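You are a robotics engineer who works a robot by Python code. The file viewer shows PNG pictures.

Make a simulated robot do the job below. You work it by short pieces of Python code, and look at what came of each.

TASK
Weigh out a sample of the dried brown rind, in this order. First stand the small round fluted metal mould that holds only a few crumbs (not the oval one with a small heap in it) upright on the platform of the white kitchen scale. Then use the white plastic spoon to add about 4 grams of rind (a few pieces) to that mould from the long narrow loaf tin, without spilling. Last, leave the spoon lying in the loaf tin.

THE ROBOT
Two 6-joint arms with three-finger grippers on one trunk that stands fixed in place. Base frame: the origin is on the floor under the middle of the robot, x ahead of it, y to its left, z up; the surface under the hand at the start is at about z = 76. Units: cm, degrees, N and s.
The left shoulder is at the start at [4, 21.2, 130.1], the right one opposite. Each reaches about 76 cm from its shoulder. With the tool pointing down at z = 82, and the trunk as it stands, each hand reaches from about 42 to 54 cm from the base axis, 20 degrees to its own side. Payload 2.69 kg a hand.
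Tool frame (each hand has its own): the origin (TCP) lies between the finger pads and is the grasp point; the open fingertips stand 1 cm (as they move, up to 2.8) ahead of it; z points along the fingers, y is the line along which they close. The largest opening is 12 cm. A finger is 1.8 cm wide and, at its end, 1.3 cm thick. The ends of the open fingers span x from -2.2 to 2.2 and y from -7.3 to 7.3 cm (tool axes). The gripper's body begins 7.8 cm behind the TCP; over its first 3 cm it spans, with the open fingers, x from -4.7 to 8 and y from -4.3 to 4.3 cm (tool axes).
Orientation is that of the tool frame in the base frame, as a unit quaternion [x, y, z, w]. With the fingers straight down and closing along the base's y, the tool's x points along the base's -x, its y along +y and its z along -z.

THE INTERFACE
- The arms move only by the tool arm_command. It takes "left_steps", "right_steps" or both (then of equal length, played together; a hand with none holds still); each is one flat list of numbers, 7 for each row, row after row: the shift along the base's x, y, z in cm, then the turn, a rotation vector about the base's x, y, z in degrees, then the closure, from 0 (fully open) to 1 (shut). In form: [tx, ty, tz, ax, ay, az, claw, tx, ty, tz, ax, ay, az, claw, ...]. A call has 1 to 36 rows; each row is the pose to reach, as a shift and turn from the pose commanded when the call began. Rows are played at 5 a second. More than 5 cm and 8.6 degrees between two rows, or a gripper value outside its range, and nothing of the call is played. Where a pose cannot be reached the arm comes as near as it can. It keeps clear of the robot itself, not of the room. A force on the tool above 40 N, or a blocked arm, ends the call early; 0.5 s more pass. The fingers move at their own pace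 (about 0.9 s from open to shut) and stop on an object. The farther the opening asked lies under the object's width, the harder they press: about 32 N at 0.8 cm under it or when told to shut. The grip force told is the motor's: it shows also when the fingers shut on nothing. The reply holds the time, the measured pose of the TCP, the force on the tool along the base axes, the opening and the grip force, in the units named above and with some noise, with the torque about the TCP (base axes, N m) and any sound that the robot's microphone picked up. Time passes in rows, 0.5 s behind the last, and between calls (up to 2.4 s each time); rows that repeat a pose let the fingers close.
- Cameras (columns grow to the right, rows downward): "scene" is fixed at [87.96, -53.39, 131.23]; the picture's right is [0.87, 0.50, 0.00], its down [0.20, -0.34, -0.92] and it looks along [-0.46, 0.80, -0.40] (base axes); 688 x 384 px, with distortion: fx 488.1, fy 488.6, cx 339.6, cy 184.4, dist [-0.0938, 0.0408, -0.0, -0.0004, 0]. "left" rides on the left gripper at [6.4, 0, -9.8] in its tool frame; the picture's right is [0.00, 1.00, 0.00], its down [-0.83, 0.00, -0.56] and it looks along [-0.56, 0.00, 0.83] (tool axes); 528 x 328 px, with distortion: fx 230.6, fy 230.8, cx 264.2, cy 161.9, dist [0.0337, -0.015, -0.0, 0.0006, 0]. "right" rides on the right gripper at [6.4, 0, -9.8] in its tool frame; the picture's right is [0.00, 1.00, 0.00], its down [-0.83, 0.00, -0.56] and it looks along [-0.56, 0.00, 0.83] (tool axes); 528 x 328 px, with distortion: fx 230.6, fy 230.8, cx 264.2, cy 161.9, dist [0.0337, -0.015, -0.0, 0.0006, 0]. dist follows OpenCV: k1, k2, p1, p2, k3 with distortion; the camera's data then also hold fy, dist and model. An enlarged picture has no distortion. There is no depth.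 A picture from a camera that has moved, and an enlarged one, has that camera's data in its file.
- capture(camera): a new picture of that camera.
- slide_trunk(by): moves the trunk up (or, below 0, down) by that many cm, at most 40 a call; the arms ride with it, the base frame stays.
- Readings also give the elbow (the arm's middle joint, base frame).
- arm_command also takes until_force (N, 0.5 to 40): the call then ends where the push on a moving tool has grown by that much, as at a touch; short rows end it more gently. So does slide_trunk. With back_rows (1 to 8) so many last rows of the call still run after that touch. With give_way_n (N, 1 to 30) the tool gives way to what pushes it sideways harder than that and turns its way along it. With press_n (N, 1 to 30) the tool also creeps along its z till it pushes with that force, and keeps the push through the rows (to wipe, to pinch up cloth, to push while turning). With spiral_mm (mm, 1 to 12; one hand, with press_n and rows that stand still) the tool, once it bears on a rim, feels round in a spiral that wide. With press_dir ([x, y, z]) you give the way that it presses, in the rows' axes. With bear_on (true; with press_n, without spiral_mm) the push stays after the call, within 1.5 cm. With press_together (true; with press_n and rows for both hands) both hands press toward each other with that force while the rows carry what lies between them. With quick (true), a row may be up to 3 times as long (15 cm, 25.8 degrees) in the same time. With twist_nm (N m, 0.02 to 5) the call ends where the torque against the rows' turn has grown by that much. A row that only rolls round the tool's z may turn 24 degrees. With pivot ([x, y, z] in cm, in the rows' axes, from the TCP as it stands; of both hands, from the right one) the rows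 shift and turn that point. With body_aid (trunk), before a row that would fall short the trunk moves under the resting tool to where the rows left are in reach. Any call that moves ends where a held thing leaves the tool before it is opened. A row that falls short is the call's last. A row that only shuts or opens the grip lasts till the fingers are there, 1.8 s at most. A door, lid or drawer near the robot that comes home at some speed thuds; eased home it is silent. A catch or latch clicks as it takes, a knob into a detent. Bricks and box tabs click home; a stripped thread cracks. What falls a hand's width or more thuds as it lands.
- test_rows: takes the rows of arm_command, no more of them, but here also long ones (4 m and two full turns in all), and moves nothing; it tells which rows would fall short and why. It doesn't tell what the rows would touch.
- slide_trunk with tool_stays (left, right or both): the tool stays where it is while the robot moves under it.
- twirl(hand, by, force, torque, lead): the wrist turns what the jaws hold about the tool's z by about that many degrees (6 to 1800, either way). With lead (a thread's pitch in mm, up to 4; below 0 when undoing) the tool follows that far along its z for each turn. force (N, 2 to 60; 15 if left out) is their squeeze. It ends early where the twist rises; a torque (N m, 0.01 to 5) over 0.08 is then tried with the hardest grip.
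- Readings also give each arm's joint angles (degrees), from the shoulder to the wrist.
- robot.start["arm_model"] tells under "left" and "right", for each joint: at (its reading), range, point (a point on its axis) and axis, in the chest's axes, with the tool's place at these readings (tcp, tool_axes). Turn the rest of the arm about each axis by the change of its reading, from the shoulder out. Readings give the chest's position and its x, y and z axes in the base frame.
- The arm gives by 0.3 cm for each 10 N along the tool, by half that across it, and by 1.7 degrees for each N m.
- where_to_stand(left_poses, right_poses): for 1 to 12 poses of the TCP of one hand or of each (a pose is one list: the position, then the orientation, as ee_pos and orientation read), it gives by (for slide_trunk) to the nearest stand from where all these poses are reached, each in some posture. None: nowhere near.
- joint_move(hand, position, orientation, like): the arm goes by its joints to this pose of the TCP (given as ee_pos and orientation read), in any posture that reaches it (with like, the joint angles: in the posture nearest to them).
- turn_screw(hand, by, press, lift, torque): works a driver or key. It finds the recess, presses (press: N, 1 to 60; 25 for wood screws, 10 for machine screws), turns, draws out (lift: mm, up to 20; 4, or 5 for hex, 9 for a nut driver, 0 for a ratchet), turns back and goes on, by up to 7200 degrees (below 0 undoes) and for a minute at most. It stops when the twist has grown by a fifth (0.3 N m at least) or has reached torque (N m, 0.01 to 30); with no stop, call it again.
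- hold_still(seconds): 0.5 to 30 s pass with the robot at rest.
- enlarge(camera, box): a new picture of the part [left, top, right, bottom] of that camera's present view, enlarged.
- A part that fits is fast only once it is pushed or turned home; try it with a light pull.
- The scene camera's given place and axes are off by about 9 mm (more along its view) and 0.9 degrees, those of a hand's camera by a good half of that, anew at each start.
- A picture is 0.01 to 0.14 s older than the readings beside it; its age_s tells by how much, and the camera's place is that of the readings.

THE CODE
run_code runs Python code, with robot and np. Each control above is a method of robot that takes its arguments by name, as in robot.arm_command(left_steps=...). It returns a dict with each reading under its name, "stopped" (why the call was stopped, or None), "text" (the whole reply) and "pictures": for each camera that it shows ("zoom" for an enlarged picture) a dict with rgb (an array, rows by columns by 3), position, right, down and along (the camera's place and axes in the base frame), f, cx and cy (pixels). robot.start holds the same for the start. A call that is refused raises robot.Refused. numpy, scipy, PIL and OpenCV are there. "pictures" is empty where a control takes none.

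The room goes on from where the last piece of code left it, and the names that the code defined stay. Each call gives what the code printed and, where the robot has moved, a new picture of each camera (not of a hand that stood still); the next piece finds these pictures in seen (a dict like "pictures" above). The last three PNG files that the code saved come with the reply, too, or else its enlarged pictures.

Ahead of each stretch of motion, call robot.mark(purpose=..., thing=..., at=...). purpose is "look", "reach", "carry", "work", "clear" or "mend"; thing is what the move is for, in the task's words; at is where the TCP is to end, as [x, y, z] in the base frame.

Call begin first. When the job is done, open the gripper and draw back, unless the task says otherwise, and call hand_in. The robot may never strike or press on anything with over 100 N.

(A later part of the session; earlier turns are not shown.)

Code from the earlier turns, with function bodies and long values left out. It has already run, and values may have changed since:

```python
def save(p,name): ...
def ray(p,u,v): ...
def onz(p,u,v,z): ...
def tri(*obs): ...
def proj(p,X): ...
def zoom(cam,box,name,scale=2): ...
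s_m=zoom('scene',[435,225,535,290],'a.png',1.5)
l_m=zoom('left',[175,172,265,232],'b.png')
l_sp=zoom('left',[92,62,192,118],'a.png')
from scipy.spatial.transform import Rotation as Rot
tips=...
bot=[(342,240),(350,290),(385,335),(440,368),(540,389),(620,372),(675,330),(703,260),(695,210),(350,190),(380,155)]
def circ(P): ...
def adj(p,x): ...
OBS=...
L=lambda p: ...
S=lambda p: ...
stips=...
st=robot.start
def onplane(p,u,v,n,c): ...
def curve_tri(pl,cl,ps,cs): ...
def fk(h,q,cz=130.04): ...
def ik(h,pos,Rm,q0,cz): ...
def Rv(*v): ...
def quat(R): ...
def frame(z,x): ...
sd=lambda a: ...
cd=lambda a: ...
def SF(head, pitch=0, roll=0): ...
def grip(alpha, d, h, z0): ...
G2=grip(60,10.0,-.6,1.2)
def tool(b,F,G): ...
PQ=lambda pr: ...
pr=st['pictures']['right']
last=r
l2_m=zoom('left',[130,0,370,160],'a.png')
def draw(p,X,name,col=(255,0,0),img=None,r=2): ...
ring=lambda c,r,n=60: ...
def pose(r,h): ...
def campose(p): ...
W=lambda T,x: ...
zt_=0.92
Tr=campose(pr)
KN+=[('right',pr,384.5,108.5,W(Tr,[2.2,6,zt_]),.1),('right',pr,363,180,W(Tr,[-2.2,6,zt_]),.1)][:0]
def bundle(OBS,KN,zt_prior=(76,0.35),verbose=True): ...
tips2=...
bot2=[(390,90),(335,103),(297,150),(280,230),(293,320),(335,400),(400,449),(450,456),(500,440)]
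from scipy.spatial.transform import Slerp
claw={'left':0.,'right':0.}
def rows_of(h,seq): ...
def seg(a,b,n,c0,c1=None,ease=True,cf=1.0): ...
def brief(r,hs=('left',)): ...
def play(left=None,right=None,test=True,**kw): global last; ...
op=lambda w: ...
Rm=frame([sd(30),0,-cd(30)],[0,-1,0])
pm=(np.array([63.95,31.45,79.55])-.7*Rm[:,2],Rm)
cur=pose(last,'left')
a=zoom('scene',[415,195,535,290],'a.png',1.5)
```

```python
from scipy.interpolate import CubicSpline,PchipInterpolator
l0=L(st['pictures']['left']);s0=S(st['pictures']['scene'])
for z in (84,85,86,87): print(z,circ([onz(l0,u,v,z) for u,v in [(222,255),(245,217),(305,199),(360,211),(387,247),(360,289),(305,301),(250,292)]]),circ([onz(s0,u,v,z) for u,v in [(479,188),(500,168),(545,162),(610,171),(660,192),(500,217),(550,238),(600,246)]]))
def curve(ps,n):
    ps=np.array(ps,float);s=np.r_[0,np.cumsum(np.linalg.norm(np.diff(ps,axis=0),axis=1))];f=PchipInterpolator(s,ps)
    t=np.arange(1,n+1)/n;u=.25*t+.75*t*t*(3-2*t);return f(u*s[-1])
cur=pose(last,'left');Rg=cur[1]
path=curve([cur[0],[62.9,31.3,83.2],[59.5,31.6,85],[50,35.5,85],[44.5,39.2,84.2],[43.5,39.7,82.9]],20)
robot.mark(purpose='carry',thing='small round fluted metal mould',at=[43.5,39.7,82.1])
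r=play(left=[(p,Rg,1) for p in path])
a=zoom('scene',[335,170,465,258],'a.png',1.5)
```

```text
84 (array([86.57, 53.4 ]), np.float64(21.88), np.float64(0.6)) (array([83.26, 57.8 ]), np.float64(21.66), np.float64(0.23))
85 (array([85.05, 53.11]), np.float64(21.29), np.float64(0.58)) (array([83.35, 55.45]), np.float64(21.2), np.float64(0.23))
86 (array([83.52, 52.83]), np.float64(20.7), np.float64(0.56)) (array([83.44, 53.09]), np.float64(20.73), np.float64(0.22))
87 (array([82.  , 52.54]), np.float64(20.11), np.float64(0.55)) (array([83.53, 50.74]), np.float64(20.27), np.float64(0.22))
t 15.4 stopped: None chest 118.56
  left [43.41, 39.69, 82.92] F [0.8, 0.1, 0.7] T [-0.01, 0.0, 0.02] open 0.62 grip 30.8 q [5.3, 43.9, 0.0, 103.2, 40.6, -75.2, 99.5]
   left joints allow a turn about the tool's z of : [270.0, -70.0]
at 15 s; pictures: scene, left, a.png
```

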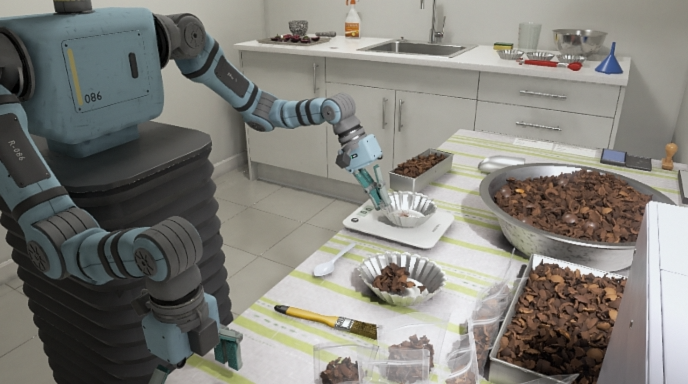

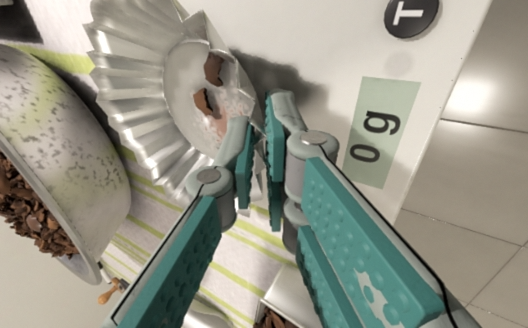

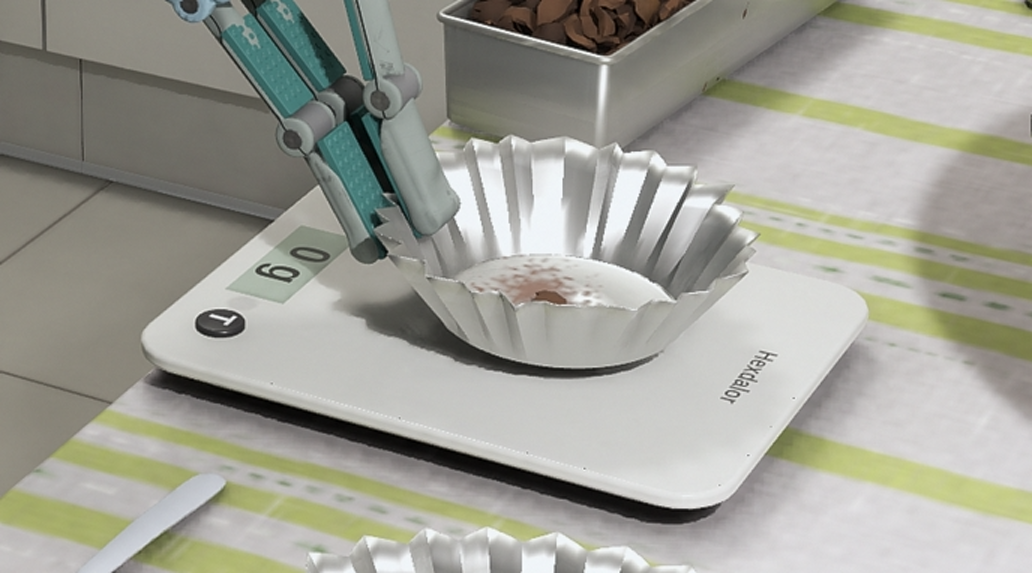

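```python
l3=dict(seen['left']);l3_z=zoom('left',[280,0,528,200],'c.png')
cur=pose(last,'left')
r=play(left=[(cur[0]+[0,0,-d],cur[1],1) for d in (.3,.5,.65,.75,.85,.95)],until_force=1.5)
a=zoom('scene',[335,170,465,258],'a.png',1.5)
```

```text
t 16.8 stopped: stopped in row 5 (left hand): the force on the tool changed by as much as was asked; the commanded pose now lies on the row's line, as far along as the tool got chest 118.56
  left [43.35, 39.76, 82.11] F [0.3, -0.1, 0.4] T [0.04, -0.09, 0.03] open 0.62 grip 31.4 q [4.6, 43.5, 0.0, 102.2, 40.1, -73.6, 98.7]
   left joints allow a turn about the tool's z of : [270.0, -70.0]
   stopped in row 5 (left hand) : the force on the tool changed by as much as was asked; the commanded pose now lies on the row's line, as far along as the tool got
at 17 s; pictures: scene, left, c.png, a.png
```

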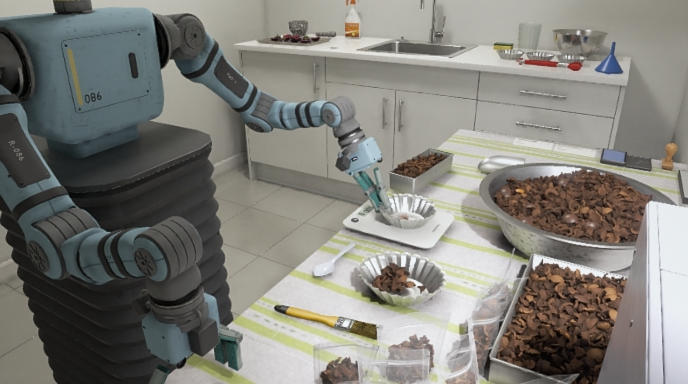

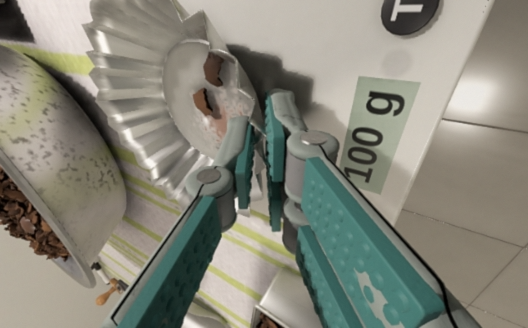

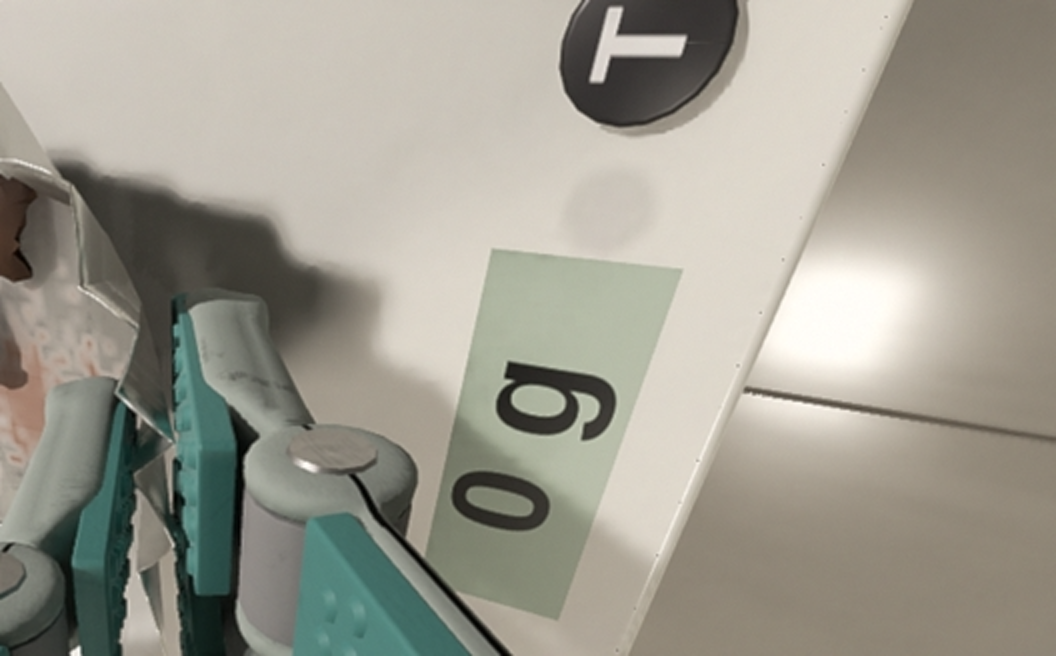

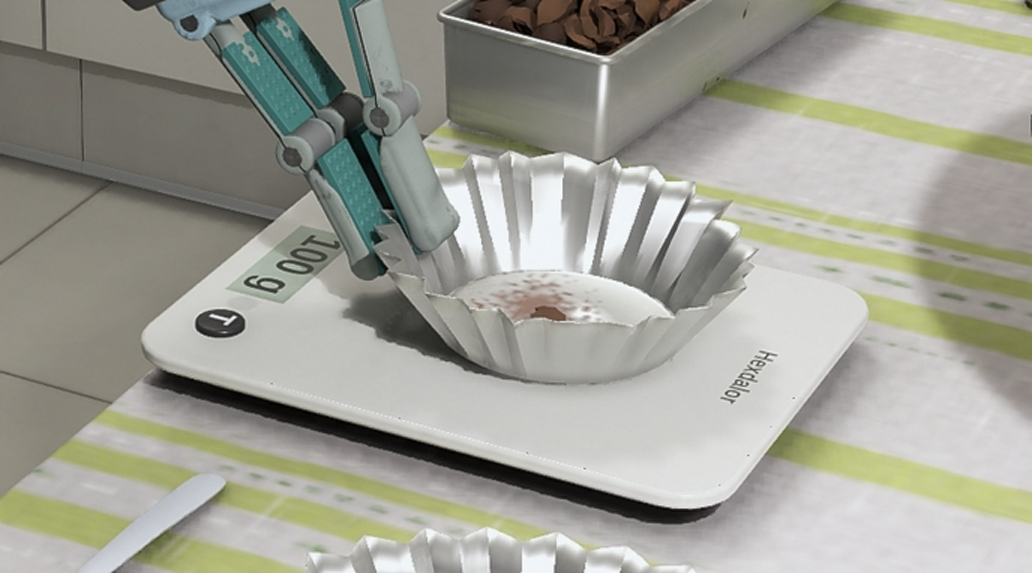

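```python
def curveP(keys,n,c,ease=.75,w=0.15):
    ps=np.array([k[0] for k in keys],float);R0=keys[0][1]
    rv=np.array([Rot.from_matrix(k[1]@R0.T).as_rotvec() for k in keys])
    s=np.r_[0,np.cumsum(np.hypot(np.linalg.norm(np.diff(ps,axis=0),axis=1),w*np.degrees(np.linalg.norm(np.diff(rv,axis=0),axis=1))))]
    f=PchipInterpolator(s,np.c_[ps,rv]);t=np.arange(1,n+1)/n;u=(1-ease)*t+ease*t*t*(3-2*t)
    return [(v[:3],Rot.from_rotvec(v[3:]).as_matrix()@R0,c) for v in f(u*s[-1])]
cur=pose(last,'left');zax=cur[1][:,2]
robot.mark(purpose='clear',thing='small round fluted metal mould',at=(cur[0]-4.3*zax).tolist())
r=play(left=[(cur[0],cur[1],op(1.4)),(cur[0],cur[1],op(2.6)),(cur[0],cur[1],op(2.6))]+[(cur[0]-d*zax,cur[1],op(2.6)) for d in (.5,1.6,3,4.3)])
G1=grip(4,7.8,-.4,2.3)
ab=tool([43.05,15.3,80],SF(-90,0,11),G1)
cur=pose(last,'left')
robot.mark(purpose='reach',thing='white plastic spoon',at=[43.05,23.2,78.9])
r=play(left=curveP([cur,(np.array([41.2,31,85.2]),frame([sd(24),0,-cd(24)],[0,-1,0])),ab],11,op(2.6)))
a=zoom('scene',[335,170,465,258],'a.png',1.5)
b=zoom('scene',[295,215,385,285],'b.png',1.5)
c=zoom('left',[164,60,364,328],'c.png')
```

```text
t 19.1 stopped: None chest 118.56
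  left [41.16, 39.98, 85.93] F [-0.8, -0.2, -0.4] T [-0.02, 0.02, 0.01] open 2.6 grip 0.1 q [0.5, 53.4, 0.0, 111.3, 46.4, -74.4, 107.7]
   left joints allow a turn about the tool's z of : [280.0, -60.0]
t 21.8 stopped: None chest 118.56
  left [42.78, 22.99, 82.05] F [-0.7, 0.1, 0.0] T [0.03, 0.02, 0.02] open 2.6 grip 0.2 q [21.7, 7.0, 0.0, 102.5, 11.8, -113.1, 93.0]
   left joints allow a turn about the tool's z of : [260.0, -80.0]
at 22 s; pictures: scene, left, a.png, b.png, c.png
```

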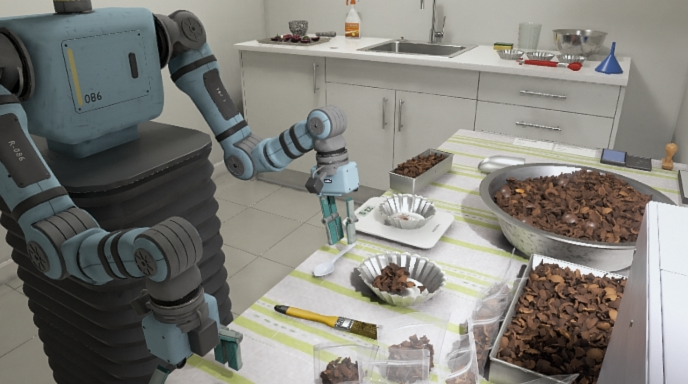

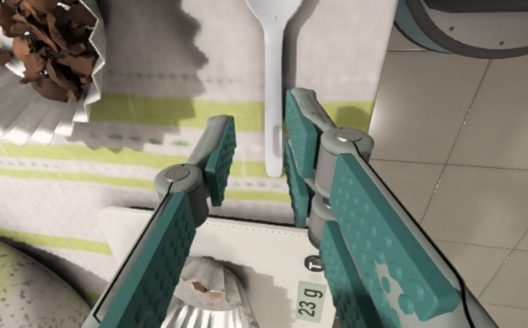

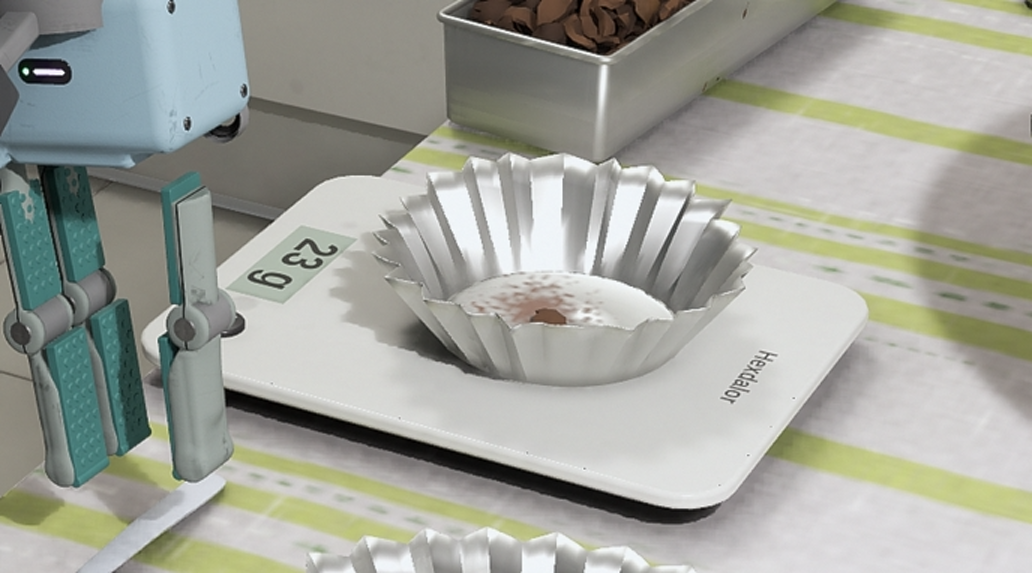

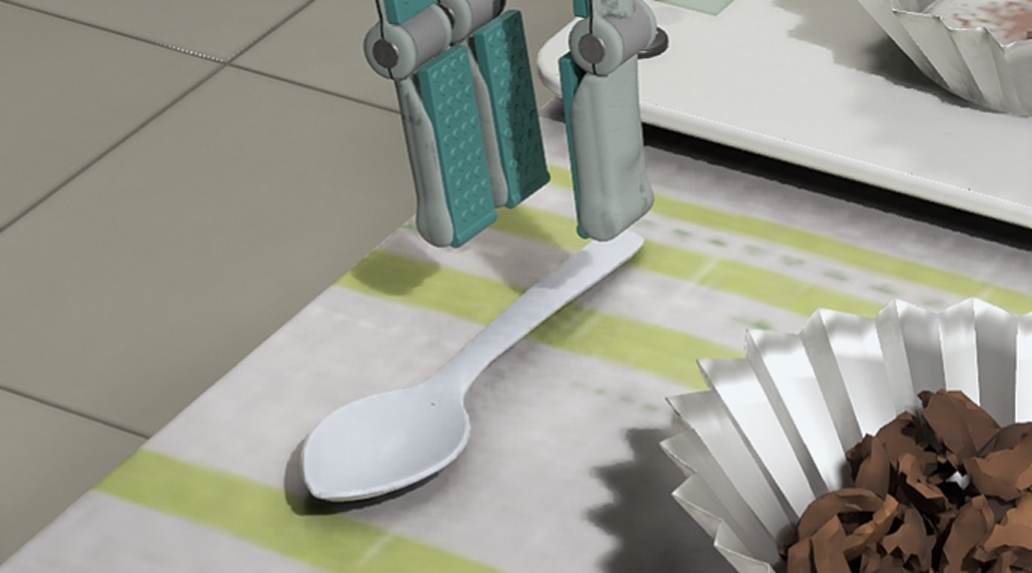

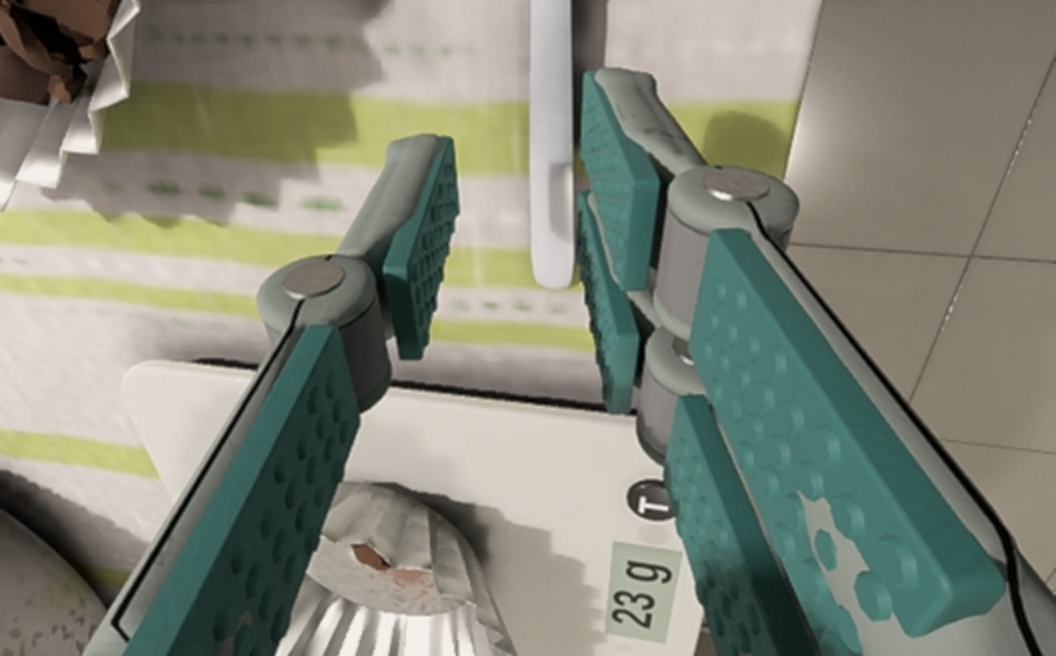

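```python
l4=dict(seen['left']);l4z=c;s4=b;T4=pose(last,'left');s_m23=a
OBS['d1'][1].append(('left',l3_z,491,249));OBS['d4'][1].append(('left',l3_z,491,249))
OBS['d1'][1][-1]=('left',l3_z,683,268);OBS['d2'][1].append(('left',l3_z,559,620))
OBS['g5'][1].append(('left',l4z,321,204));OBS['sp_end'][1].append(('left',l4z,554,288));OBS['T'][1].append(('left',l4z,652,500))
CAL,zt,P=bundle(OBS,KN,verbose=False);print(CAL,zt,P['sp_end'],P['sp_tip'],P['tinA'],P['tinB'],P['tinC'])
for uv,z in [((529,10),76.7),((571,10),76.7),((529,150),76.5),((573,150),76.5),((531,250),76.3),((574,250),76.3)]: print(onz(L(l4z),*uv,z))
def intool(T,X): return T[1].T@(np.array(X)-T[0])
print('tip',intool(T4,tri((L(l4z),584,74),(S(s4),457,246))[0]),intool(T4,tri((L(l4z),452,138),(S(s4),578,236))[0]))
for roll in (0,1,2,3):
    g=tool([43.05,15.3,76.85],SF(-90,0,roll),G1);print(roll,g[0],ik('left',g[0],g[1],last['left_joint angles'],118.56)[:2])
```

```text
{'scene': array([ 0.13, -0.19,  1.17, -0.65, -0.91,  0.33]), 'left': array([ 0.18, -0.02,  1.85,  0.08,  0.28,  0.35]), 'right': array([-0.17,  0.43,  0.1 , -0.2 , -0.07,  0.14])} 76.01999002550852 [43.03 27.62 76.17] [43.11 12.32 76.97] [37.03 57.44 80.78] [44.76 56.44 80.8 ] [39.78 80.38 80.73]
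[43.55 19.88 76.7 ]
[42.61 19.88 76.7 ]
[43.63 23.24 76.5 ]
[42.5  23.18 76.5 ]
[43.65 26.31 76.3 ]
[42.42 26.2  76.3 ]
tip [2.15 1.31 2.89] [ 0.82 -1.37  2.93]
0 [43.05 23.26 78.74] (array([  27.63,    6.09,    0.  ,   85.12,   10.2 , -112.77,   91.13]), np.float64(4.5991122804238866e-14))
1 [43.02 23.26 78.74] (array([  26.81,    6.19,    0.  ,   86.48,   10.36, -112.3 ,   91.25]), np.float64(4.517070092548101e-14))
2 [42.98 23.26 78.74] (array([  26.  ,    6.29,    0.  ,   87.8 ,   10.51, -111.79,   91.36]), np.float64(1.808466528013117e-14))
3 [42.95 23.26 78.74] (array([  25.19,    6.4 ,    0.  ,   89.09,   10.66, -111.25,   91.46]), np.float64(3.5714497261683455e-09))
at 22 s; pictures: none, as the robot has not moved
```

```python
Rs=frame([0,-sd(3),-cd(3)],[0,-1,0]);cur=pose(last,'left')
g=np.array([43.06,23.0,79.3])
r=play(left=seg(cur,(g,Rs),7,op(2.6))+[(g+[0,0,-d],Rs,op(2.6)) for d in (.12,.24,.34,.44,.54,.64)],until_force=2.0)
print(Rot.from_matrix(pose(last,'left')[1]@Rs.T).as_rotvec(degrees=True))
b=zoom('scene',[305,228,375,278],'b.png',1.5)
```

```text
t 24.5 stopped: stopped in row 11 (left hand): the force on the tool changed by as much as was asked; the commanded pose now lies on the row's line, as far along as the tool got chest 118.56
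  left [42.89, 23.16, 78.97] F [1.0, -0.6, 0.8] T [-0.01, 0.01, 0.04] open 2.6 grip 0.0 q [27.2, 5.4, 0.0, 86.6, 8.7, -113.4, 91.0]
   left joints allow a turn about the tool's z of : [260.0, -80.0]
   stopped in row 11 (left hand) : the force on the tool changed by as much as was asked; the commanded pose now lies on the row's line, as far along as the tool got
[-0.16 -0.4   0.01]
at 24 s; pictures: scene, left, b.png
```

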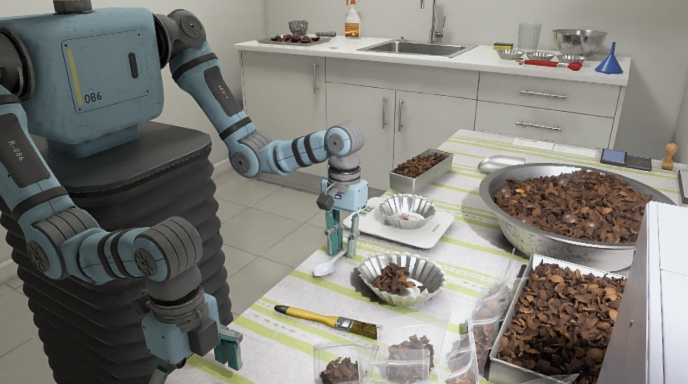

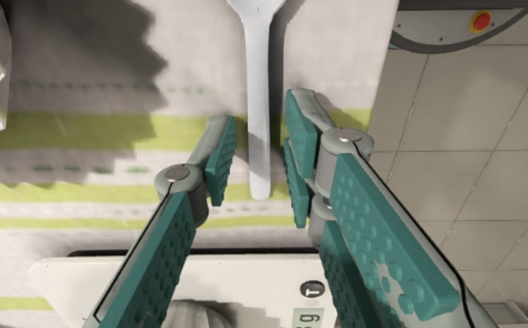

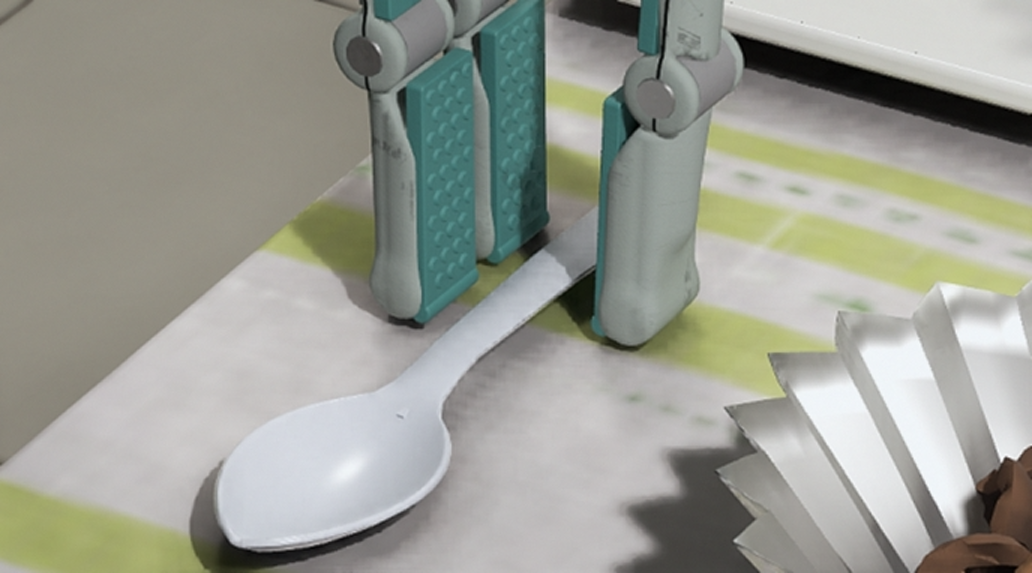

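```python
cur=pose(last,'left')
r=play(left=[(cur[0]+[0.05,0,0.02],cur[1],c) for c in (op(1.9),op(1.4),op(.6),op(.6),op(.6))])
b=zoom('scene',[305,228,375,278],'b.png',1.5)
c=zoom('left',[164,0,364,220],'c.png')
```

```text
t 26.1 stopped: None chest 118.56
  left [42.92, 23.15, 78.98] F [0.2, -0.2, 0.5] T [0.02, -0.01, -0.01] open 1.12 grip 16.0 q [27.3, 5.4, 0.0, 86.4, 8.6, -113.5, 91.0]
   left_mean force : [0.04, -0.11, 0.12]
   right_mean force : [0.38, -0.05, 0.01]
   left joints allow a turn about the tool's z of : [260.0, -80.0]
at 26 s; pictures: scene, left, b.png, c.png
```

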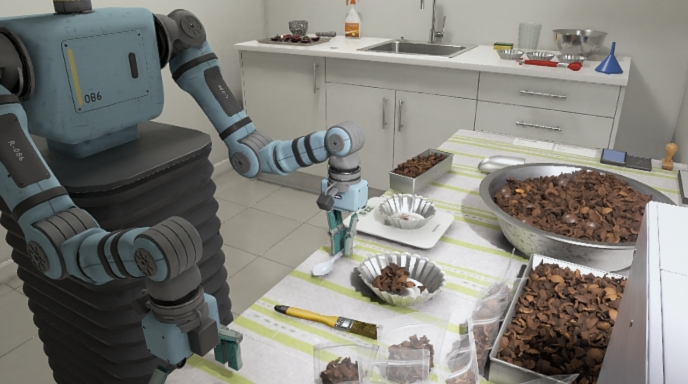

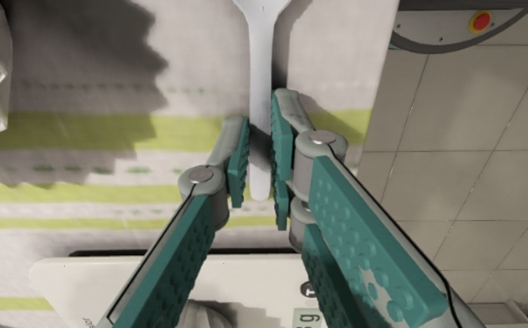

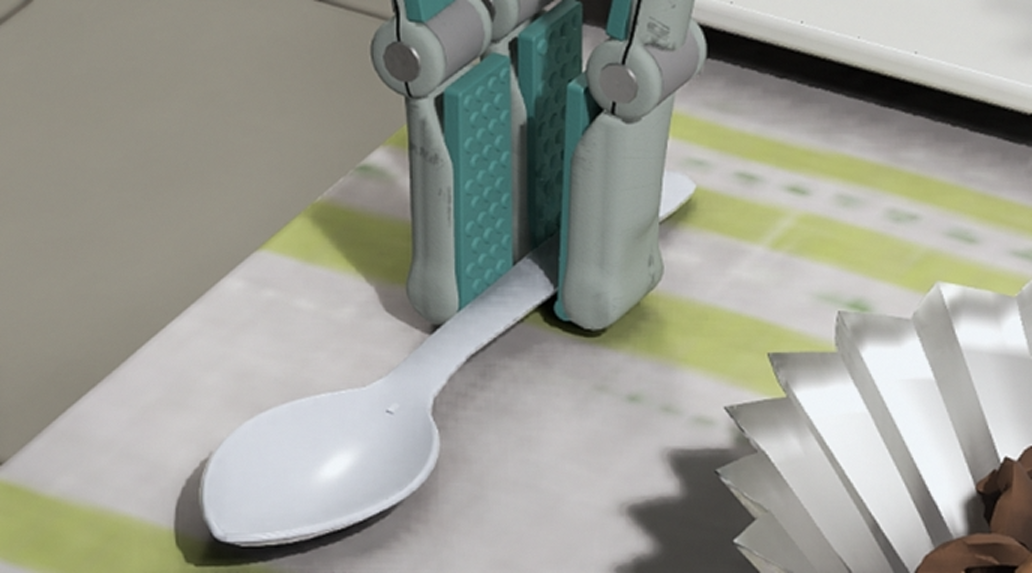

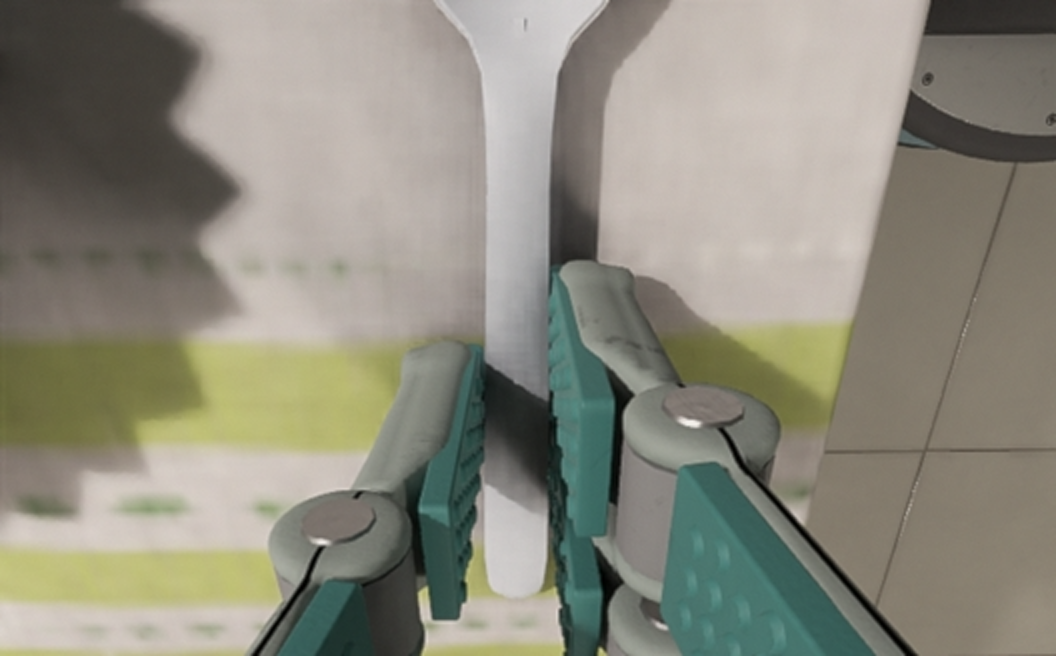

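```python
T5=pose(last,'left')
tip=onz(S(b),222,540,76.97);end=onz(L(c),516,598,76.2);print(tip,end,tri((S(b),393,410),(L(c),523,24)))
# spoon model from the start pictures
o0=np.array([43.09,15.27,76.93]);F0=SF(-89.7)
ls=L(l_sp)
outl=[(80,338,76.97),(95,300,76.96),(120,270,76.95),(170,241,76.94),(230,231,76.93),(300,245,76.92),(360,278,76.9),(410,305,76.88),(480,309,76.87),(560,305,76.8),(660,299,76.69),(760,293,76.56),(860,287,76.4),(930,288,76.25),(955,318,76.2),(930,352,76.25),(860,357,76.4),(760,359,76.56),(660,360,76.69),(560,360,76.8),(480,360,76.87),(415,368,76.88),(395,392,76.89),(350,424,76.91),(290,436,76.93),(200,418,76.94),(130,380,76.96)]
SP=np.array([F0.T@(onz(ls,*o)-o0) for o in outl]);print(SP)
tipn=np.array([42.86,12.32,76.97]);f=tipn-np.array([end[0],27.62,76.97]);hd=np.degrees(np.arctan2(f[1],f[0]));Fs=SF(hd);os_=tipn-Fs@SP[0]*[0,1,1]
G1=(Fs.T@(T5[0]-os_),Fs.T@T5[1]);print(hd,os_,G1)
def gripR(gam,f0=-.1,z0=1.3):
    R=frame([-sd(gam),0,-cd(gam)],[-cd(gam),0,sd(gam)]);return np.array([f0,0,-.05])-z0*R[:,2],R
GR=gripR(62)
for bb,ro in (([48,10,85],15),([48,9,85],20),([47,9,84],20)):
  Fh=SF(-90,0,ro)
  for h,G,q0 in (('left',G1,last['left_joint angles']),('left',G2,[30,29,0,62,87,-96,75]),('right',GR,[25,-21,0,77,40,-85,91])):
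    g=tool(bb,Fh,G);q=ik(h,g[0],g[1],q0,118.56);print(bb,h,g[0],q[0].round(0),round(q[1],2),q[2][3])
```

```text
[42.77 12.33 76.97] [42.95 27.59 76.2 ] (array([42.76, 17.67, 76.5 ]), [0.07, 0.07])
[[  2.95  -0.02   0.04]
 [  2.43  -0.67   0.03]
 [  1.8   -1.18   0.02]
 [  0.76  -1.65   0.01]
 [ -0.33  -1.8    0.  ]
 [ -1.45  -1.55  -0.01]
 [ -2.28  -0.97  -0.03]
 [ -2.98  -0.48  -0.05]
 [ -4.18  -0.39  -0.06]
 [ -5.57  -0.42  -0.13]
 [ -7.3   -0.47  -0.24]
 [ -9.03  -0.52  -0.37]
 [-10.76  -0.55  -0.53]
 [-11.94  -0.48  -0.68]
 [-12.25   0.07  -0.73]
 [-11.69   0.66  -0.68]
 [-10.47   0.69  -0.53]
 [ -8.74   0.65  -0.37]
 [ -7.01   0.6   -0.24]
 [ -5.28   0.54  -0.13]
 [ -3.9    0.5   -0.06]
 [ -2.71   0.63  -0.05]
 [ -2.21   1.05  -0.04]
 [ -1.23   1.61  -0.02]
 [ -0.08   1.81   0.  ]
 [  1.4    1.45   0.01]
 [  2.37   0.74   0.03]]
-90.33095954215878 [42.86 15.27 76.93] (array([-7.88,  0.01,  2.05]), array([[ 1.  ,  0.  ,  0.05],
       [ 0.  , -1.  ,  0.01],
       [ 0.05, -0.01, -1.  ]]))
[48, 10, 85] left [47.48 17.88 86.98] [  31.   -4.    0.   99.   -1. -115.   91.] 0.0 [21.54 19.01 95.03]
[48, 10, 85] left [48.   21.04 85.  ] [ 37.  24.   0.  49.  80. -95.  68.] 0.0 [22.41 32.97 98.86]
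[48, 10, 85] right [47.85  8.95 85.54] [ 32. -15.   0.  63.  49. -80.  85.] 0.0 [ 21.37 -13.87  95.97]
[48, 9, 85] left [47.31 16.88 86.93] [  27.   -7.    0.  104.   -4. -111.   90.] 0.0 [19.81 17.72 93.98]
[48, 9, 85] left [48.   20.04 85.  ] [ 33.  23.   0.  55.  81. -92.  67.] 0.0 [21.14 32.81 97.65]
[48, 9, 85] right [47.81  7.95 85.53] [ 29. -14.   0.  67.  50. -79.  81.] 0.0 [ 20.39 -14.32  95.11]
[47, 9, 84] left [46.31 16.88 85.93] [  25.   -7.    0.  106.   -4. -110.   89.] 0.0 [18.62 17.61 93.27]
[47, 9, 84] left [47.   20.04 84.  ] [ 31.  24.   0.  57.  82. -91.  67.] 0.0 [20.13 32.96 96.94]
[47, 9, 84] right [46.81  7.95 84.53] [ 27. -14.   0.  68.  49. -79.  80.] 0.0 [ 19.38 -14.23  94.46]
at 26 s; pictures: none, as the robot has not moved
```

```python
bh=np.array([48,11,85.]);Fh=SF(-90,0,17)
gl=tool(bh,Fh,G1);gr=tool(bh,Fh,GR);grp=(gr[0]-6.5*gr[1][:,2],gr[1])
cl=pose(last,'left');cr=pose(last,'right')
N=22
Ls=curveP([cl,tool([43.6,15,79.6],SF(-90,0,8),G1),gl],15,op(.6));Ls+=[Ls[-1]]*(N-15)
sl=Slerp([0,1],Rot.from_matrix([cr[1],grp[1]]))
mid=(np.array([47.5,-17,85.]),Rv(0,-16,0)@sl(.3).as_matrix())
Rs_=curveP([cr,mid,grp],N,0,ease=.6)
Rs_=[(p,R,op(6)*min(1,(i+1)/14)) for i,(p,R,c) in enumerate(Rs_)]
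def chk(h,seq,every=3):
    q=last[h+'_joint angles'];cz=last['chest position'][2];pv=pose(last,h);ms=[0,0]
    for i,(p,R,c) in enumerate(seq):
        q,e,pts=ik(h,p,R,q,cz);ms=np.maximum(ms,[np.linalg.norm(p-pv[0]),np.degrees(Rot.from_matrix(R@pv[1].T).magnitude())]);pv=(p,R)
        if i%every==0 or e>.05 or i==len(seq)-1: print(h,i,p,q.round(0),round(e,2),pts[3].round(0))
    print('max step',ms)
chk('left',Ls);chk('right',Rs_)
full_r=Rs_+seg(grp,gr,4,op(6));full_l=Ls+[Ls[-1]]*4
full_l+=seg(gl,tool(bh,Fh,G2),9,op(2.6));full_r+=[full_r[-1]]*9
t=robot.test_rows(left_steps=rows_of('left',full_l),right_steps=rows_of('right',full_r))['text'];print(t)
if 'every row is in reach' in t:
    robot.mark(purpose='carry',thing='white plastic spoon',at=gl[0].tolist())
    r=play(left=Ls,right=Rs_)
    u,v=proj(S(st['pictures']['scene']),bh)[0]
    b=zoom('scene',[int(u-55),int(v-50),int(u+55),int(v+25)],'b.png',1.5)
```

```text
left 0 [42.93 23.15 79.25] [  27.    5.    0.   88.    9. -114.   91.] 0.0 [20. 24. 94.]
left 3 [43.18 22.99 80.98] [  24.    6.    0.   96.    9. -114.   92.] 0.0 [19. 24. 93.]
left 6 [43.9  22.39 83.16] [  24.    5.    0.  102.    9. -114.   93.] 0.0 [18. 24. 93.]
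left 9 [45.32 21.01 85.2 ] [  26.    2.    0.  104.    6. -114.   92.] 0.0 [19. 22. 93.]
left 12 [46.83 19.47 86.56] [  28.   -1.    0.  102.    2. -113.   91.] 0.0 [20. 21. 94.]
left 15 [47.41 18.88 86.96] [  30.   -2.    0.  101.    1. -113.   91.] 0.0 [21. 20. 95.]
left 18 [47.41 18.88 86.96] [  30.   -2.    0.  101.    1. -113.   91.] 0.0 [21. 20. 95.]
left 21 [47.41 18.88 86.96] [  30.   -2.    0.  101.    1. -113.   91.] 0.0 [21. 20. 95.]
max step [0.97 2.05]
right 0 [ 45.65 -20.94  80.05] [  33.    1.    0.   80.    3. -112.    2.] 0.0 [ 22. -22.  95.]
right 3 [ 46.76 -19.38  82.72] [  34.    3.    0.   84.   14. -113.   13.] 0.0 [ 23. -23.  96.]
right 6 [ 47.5  -16.71  85.12] [  33.    5.    0.   88.   26. -111.   29.] 0.0 [ 22. -24.  96.]
right 9 [ 47.49 -12.92  86.42] [  31.    4.    0.   90.   35. -107.   46.] 0.0 [ 22. -23.  95.]
right 12 [47.44 -8.31 87.47] [  30.    2.    0.   90.   42. -102.   61.] 0.0 [ 21. -22.  95.]
right 15 [47.3  -3.38 88.12] [ 29.  -2.   0.  87.  46. -97.  75.] 0.0 [ 21. -20.  94.]
right 18 [47.11  1.12 88.4 ] [ 29.  -6.   0.  82.  50. -92.  84.] 0.0 [ 20. -18.  94.]
right 21 [46.94  4.21 88.45] [ 28.  -9.   0.  77.  53. -88.  90.] 0.0 [ 20. -17.  94.]
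max step [1.67 5.88]
right hand would fall short: row 25, 26, 27, 28, 29, 30, 31, 32, 33, 34, 35 (row 25: the arm would meet the robot's body; short by 1.4 cm and 0.0 degrees; the last pose is in reach with the trunk moved by 5.0 cm; with body_aid the robot looks for a place from which the rows are in reach)
at 26 s; pictures: scene
```

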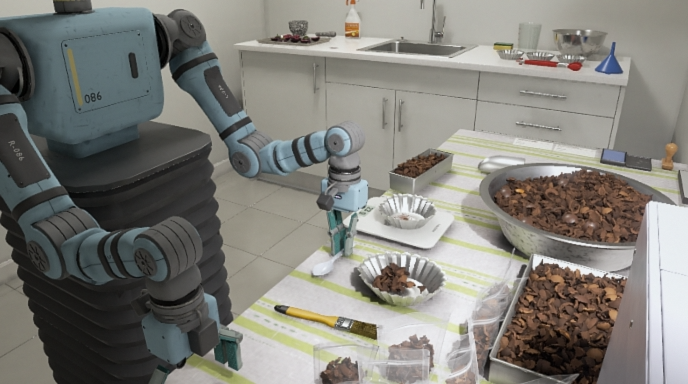

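```python
def plan_ho(bh,hd,ro,gam,N=22):
    Fh=SF(hd,0,ro);GR=gripR(gam)
    gl=tool(bh,Fh,G1);gr=tool(bh,Fh,GR);grp=(gr[0]-6.5*gr[1][:,2],gr[1])
    Ls=curveP([cl,tool([43.6,15,79.6],SF(-90,0,8),G1),gl],15,op(.6));Ls+=[Ls[-1]]*(N-15)
    sl=Slerp([0,1],Rot.from_matrix([cr[1],grp[1]]))
    mid=(np.array([47.5,-17.5,85.]),Rv(0,-16,0)@sl(.3).as_matrix())
    Rs_=[(p,R,op(6)*min(1,(i+1)/14)) for i,(p,R,c) in enumerate(curveP([cr,mid,grp],N,0,ease=.6))]
    fr=Rs_+seg(grp,gr,4,op(6));fl=Ls+[Ls[-1]]*4
    fl+=seg(gl,tool(bh,Fh,G2),9,op(2.6));fr+=[fr[-1]]*9
    return Ls,Rs_,fl,fr
Ls,Rs_,fl,fr=plan_ho([48,11,85],-90,17,62)
print('right alone',robot.test_rows(right_steps=rows_of('right',fr))['text'][:200])
for a_ in [([48,11,85],-90,17,72),([48,7,85],-90,17,62),([50,8,85],-90,14,62),([50,8,85],-90,14,72),([50,5,85],-90,14,62),([50,5,85],-90,14,72),([51,8,85],-85,14,66)]:
    Ls,Rs_,fl,fr=plan_ho(*a_)
    print(a_,robot.test_rows(left_steps=rows_of('left',fl),right_steps=rows_of('right',fr))['text'][:200])
```

```text
right alone right hand would fall short: row 25, 26, 27, 28, 29, 30, 31, 32, 33, 34, 35 (row 25: the arm would meet the robot's body; short by 1.4 cm and 0.0 degrees; the last pose is in reach with the trunk move
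([48, 11, 85], -90, 17, 72) every row is in reach
([48, 7, 85], -90, 17, 62) every row is in reach
([50, 8, 85], -90, 14, 62) every row is in reach
([50, 8, 85], -90, 14, 72) every row is in reach
([50, 5, 85], -90, 14, 62) left hand would fall short: row 9 (row 9: joint 5 at its end (1 is at the shoulder); short by 1.5 cm and 0.0 degrees; another posture of the arm reaches the last pose; with body_aid the robot looks fo
([50, 5, 85], -90, 14, 72) left hand would fall short: row 9 (row 9: joint 5 at its end (1 is at the shoulder); short by 1.5 cm and 0.0 degrees; another posture of the arm reaches the last pose; with body_aid the robot looks fo
([51, 8, 85], -85, 14, 66) every row is in reach
at 26 s; pictures: scene
```

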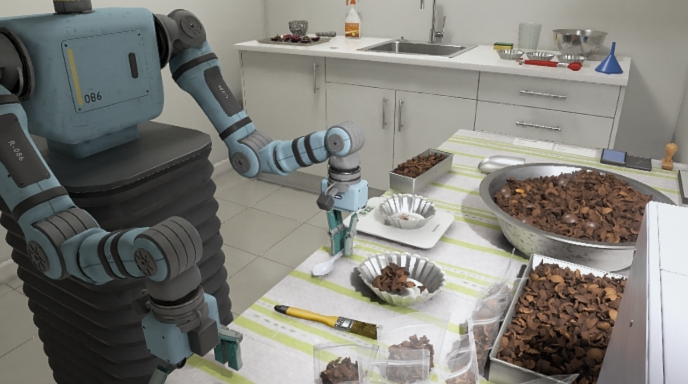

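```python
bh=np.array([49.5,8,85.]);Fh=SF(-90,0,16);GR=gripR(62)
Ls,Rs_,fl,fr=plan_ho(bh,-90,16,62)
t=robot.test_rows(left_steps=rows_of('left',fl),right_steps=rows_of('right',fr))['text'];print(t)
def szoom(X,w,name,dv=0):
    u,v=proj(S(st['pictures']['scene']),X)[0];h=w*.56
    return zoom('scene',[int(u-w/2),int(v-h/2+dv),int(u+w/2),int(v+h/2+dv)],name,1.5)
def spoon_pose(T,G): F=T[1]@G[1].T;return T[0]-F@G[0],F
if 'every row is in reach' in t:
    robot.mark(purpose='carry',thing='white plastic spoon',at=Ls[-1][0].tolist())
    r=play(left=Ls,right=Rs_)
    b=szoom(bh,130,'b.png',-12)
    o,F=spoon_pose(pose(last,'left'),G1);draw(S(b),o+SP@F.T,'b.png')
    c=zoom('right',[164,0,364,160],'c.png');draw(adj(c,CAL['right']),o+SP@F.T,'c.png')
```

```text
every row is in reach
t 31.0 stopped: None chest 118.56
  left [49.12, 15.94, 86.71] F [-1.2, 0.4, 0.8] T [0.01, 0.04, 0.0] open 1.12 grip 16.5 q [33.2, -7.8, 0.0, 93.8, -4.5, -110.8, 91.3]
  right [48.42, 1.41, 88.47] F [-0.5, -0.6, -0.7] T [0.02, 0.02, 0.01] open 5.98 grip 0.0 q [32.0, -4.6, 0.0, 72.1, 57.8, -88.0, 88.9]
   left joints allow a turn about the tool's z of : [260.0, -80.0]
   right joints allow a turn about the tool's z of : [80.0, -260.0]
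at 31 s; pictures: scene, right, left, b.png, c.png
```

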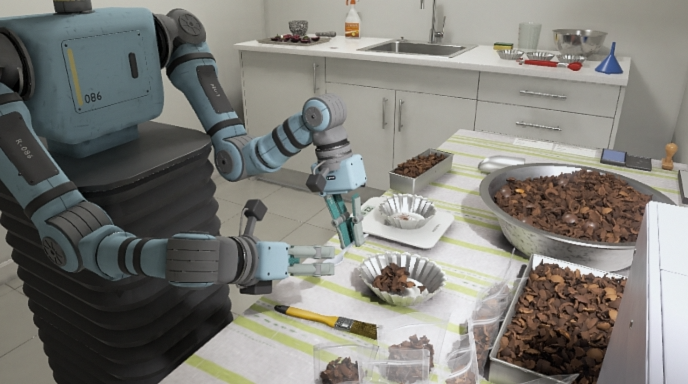

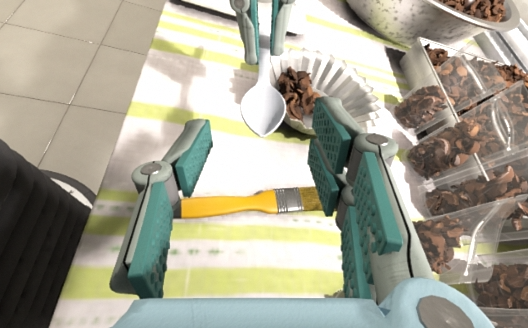

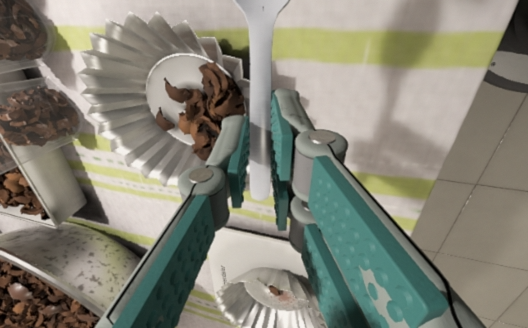

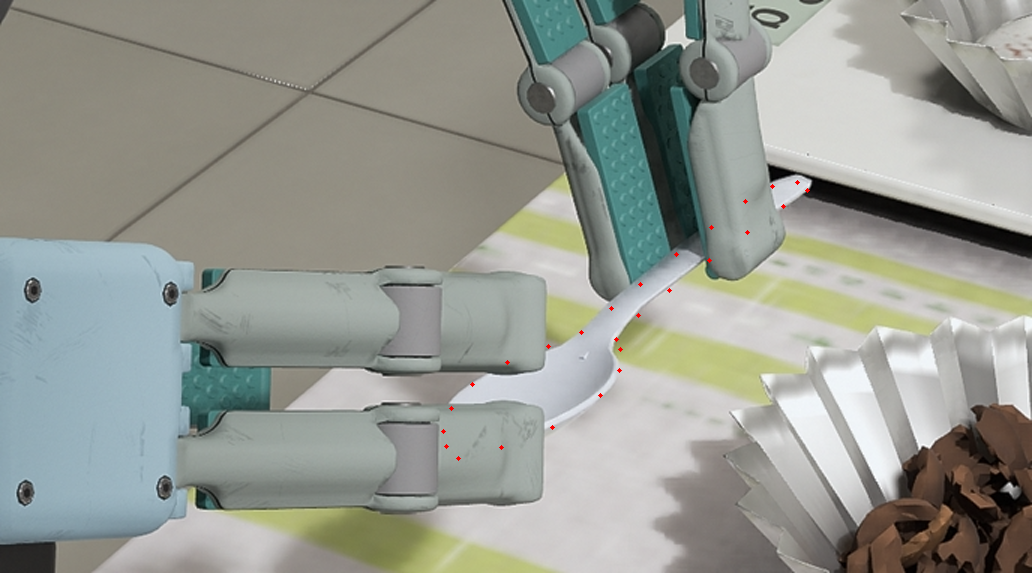

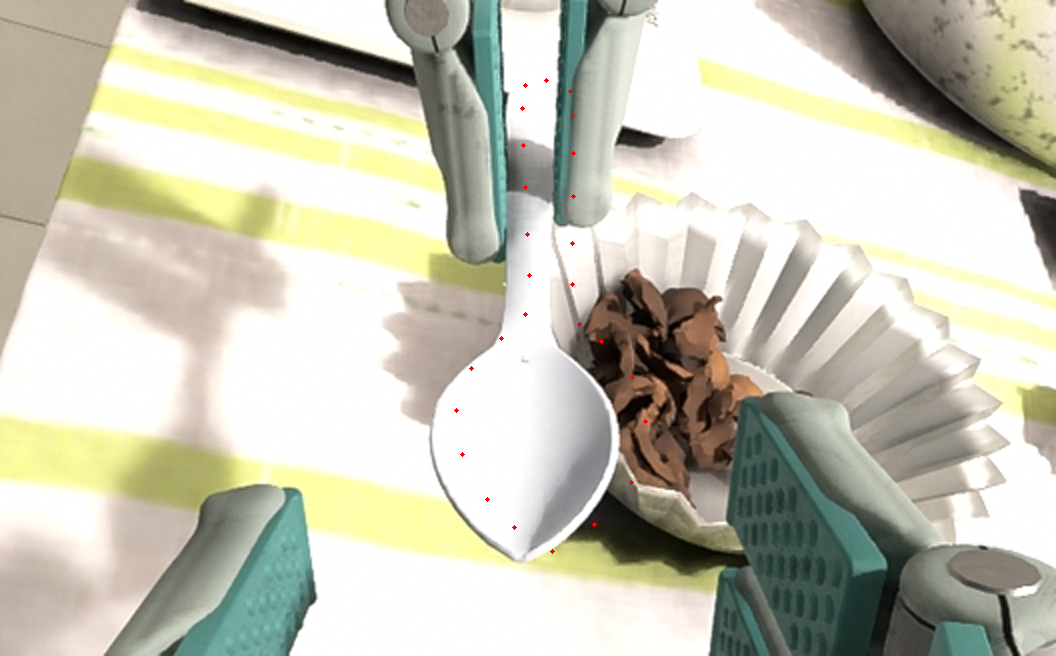

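```python
T6=pose(last,'right');Tc=campose(c);r6=c
o,F=spoon_pose(pose(last,'left'),G1)
KN+=[('right',pr,384.5,108.5,W(Tr,[2.2,6,zt_]),.1),('right',pr,363,180,W(Tr,[-2.2,6,zt_]),.1),('right',pr,144,133,W(Tr,[.9,-6,zt_]),.1)]
KN+=[('right',c,741,402,W(Tc,[2.2,3,2.6]),.1),('right',c,302,490,W(Tc,[.9,-3,2.6]),.1)]
CAL,zt,P=bundle(OBS,KN,zt_prior=(76,.05),verbose=False);print(CAL,zt)
Rr_=lambda p:adj(p,CAL['right'])
print(proj(Rr_(c),[W(Tc,[2.2,3,2.6]),W(Tc,[.9,-3,2.6])]))
n=F[:,2]
for uv in [(520,561),(431,435),(617,435)]: print(F.T@(onplane(Rr_(c),*uv,n,n@o)-o))
print('mark',F.T@(tri((Rr_(c),525,359),(S(b),584,355))[0]-o))
gr=tool(o+F@np.array([0,-.05,0]),F,GR)
robot.mark(purpose='reach',thing='white plastic spoon',at=gr[0].tolist())
r=play(right=seg(T6,gr,9,op(6),op(5.2)),until_force=3)
b=szoom(bh,110,'b.png',-8)
c=zoom('right',[164,40,364,220],'c.png')
```

```text
{'scene': array([ 0.03, -0.15,  1.27, -0.63, -0.85,  0.35]), 'left': array([ 0.18, -0.01,  1.86,  0.1 ,  0.3 ,  0.44]), 'right': array([ 0.31, -0.05,  0.04, -0.77, -0.59,  0.31])} 75.99035455767887
[[744.13 394.44]
 [300.22 490.05]]
[ 2.76 -0.24  0.  ]
[-0.12 -1.95  0.  ]
[-0.11  1.59  0.  ]
mark [-2.41 -0.16 -0.31]
t 34.0 stopped: None chest 118.56
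  right [49.74, 6.87, 85.44] F [-0.5, -0.1, -0.6] T [-0.01, -0.01, -0.03] open 5.35 grip 0.1 q [35.7, -11.2, 0.0, 57.2, 52.3, -78.9, 81.9]
   right joints allow a turn about the tool's z of : [90.0, -250.0]
at 34 s; pictures: scene, right, b.png, c.png
```

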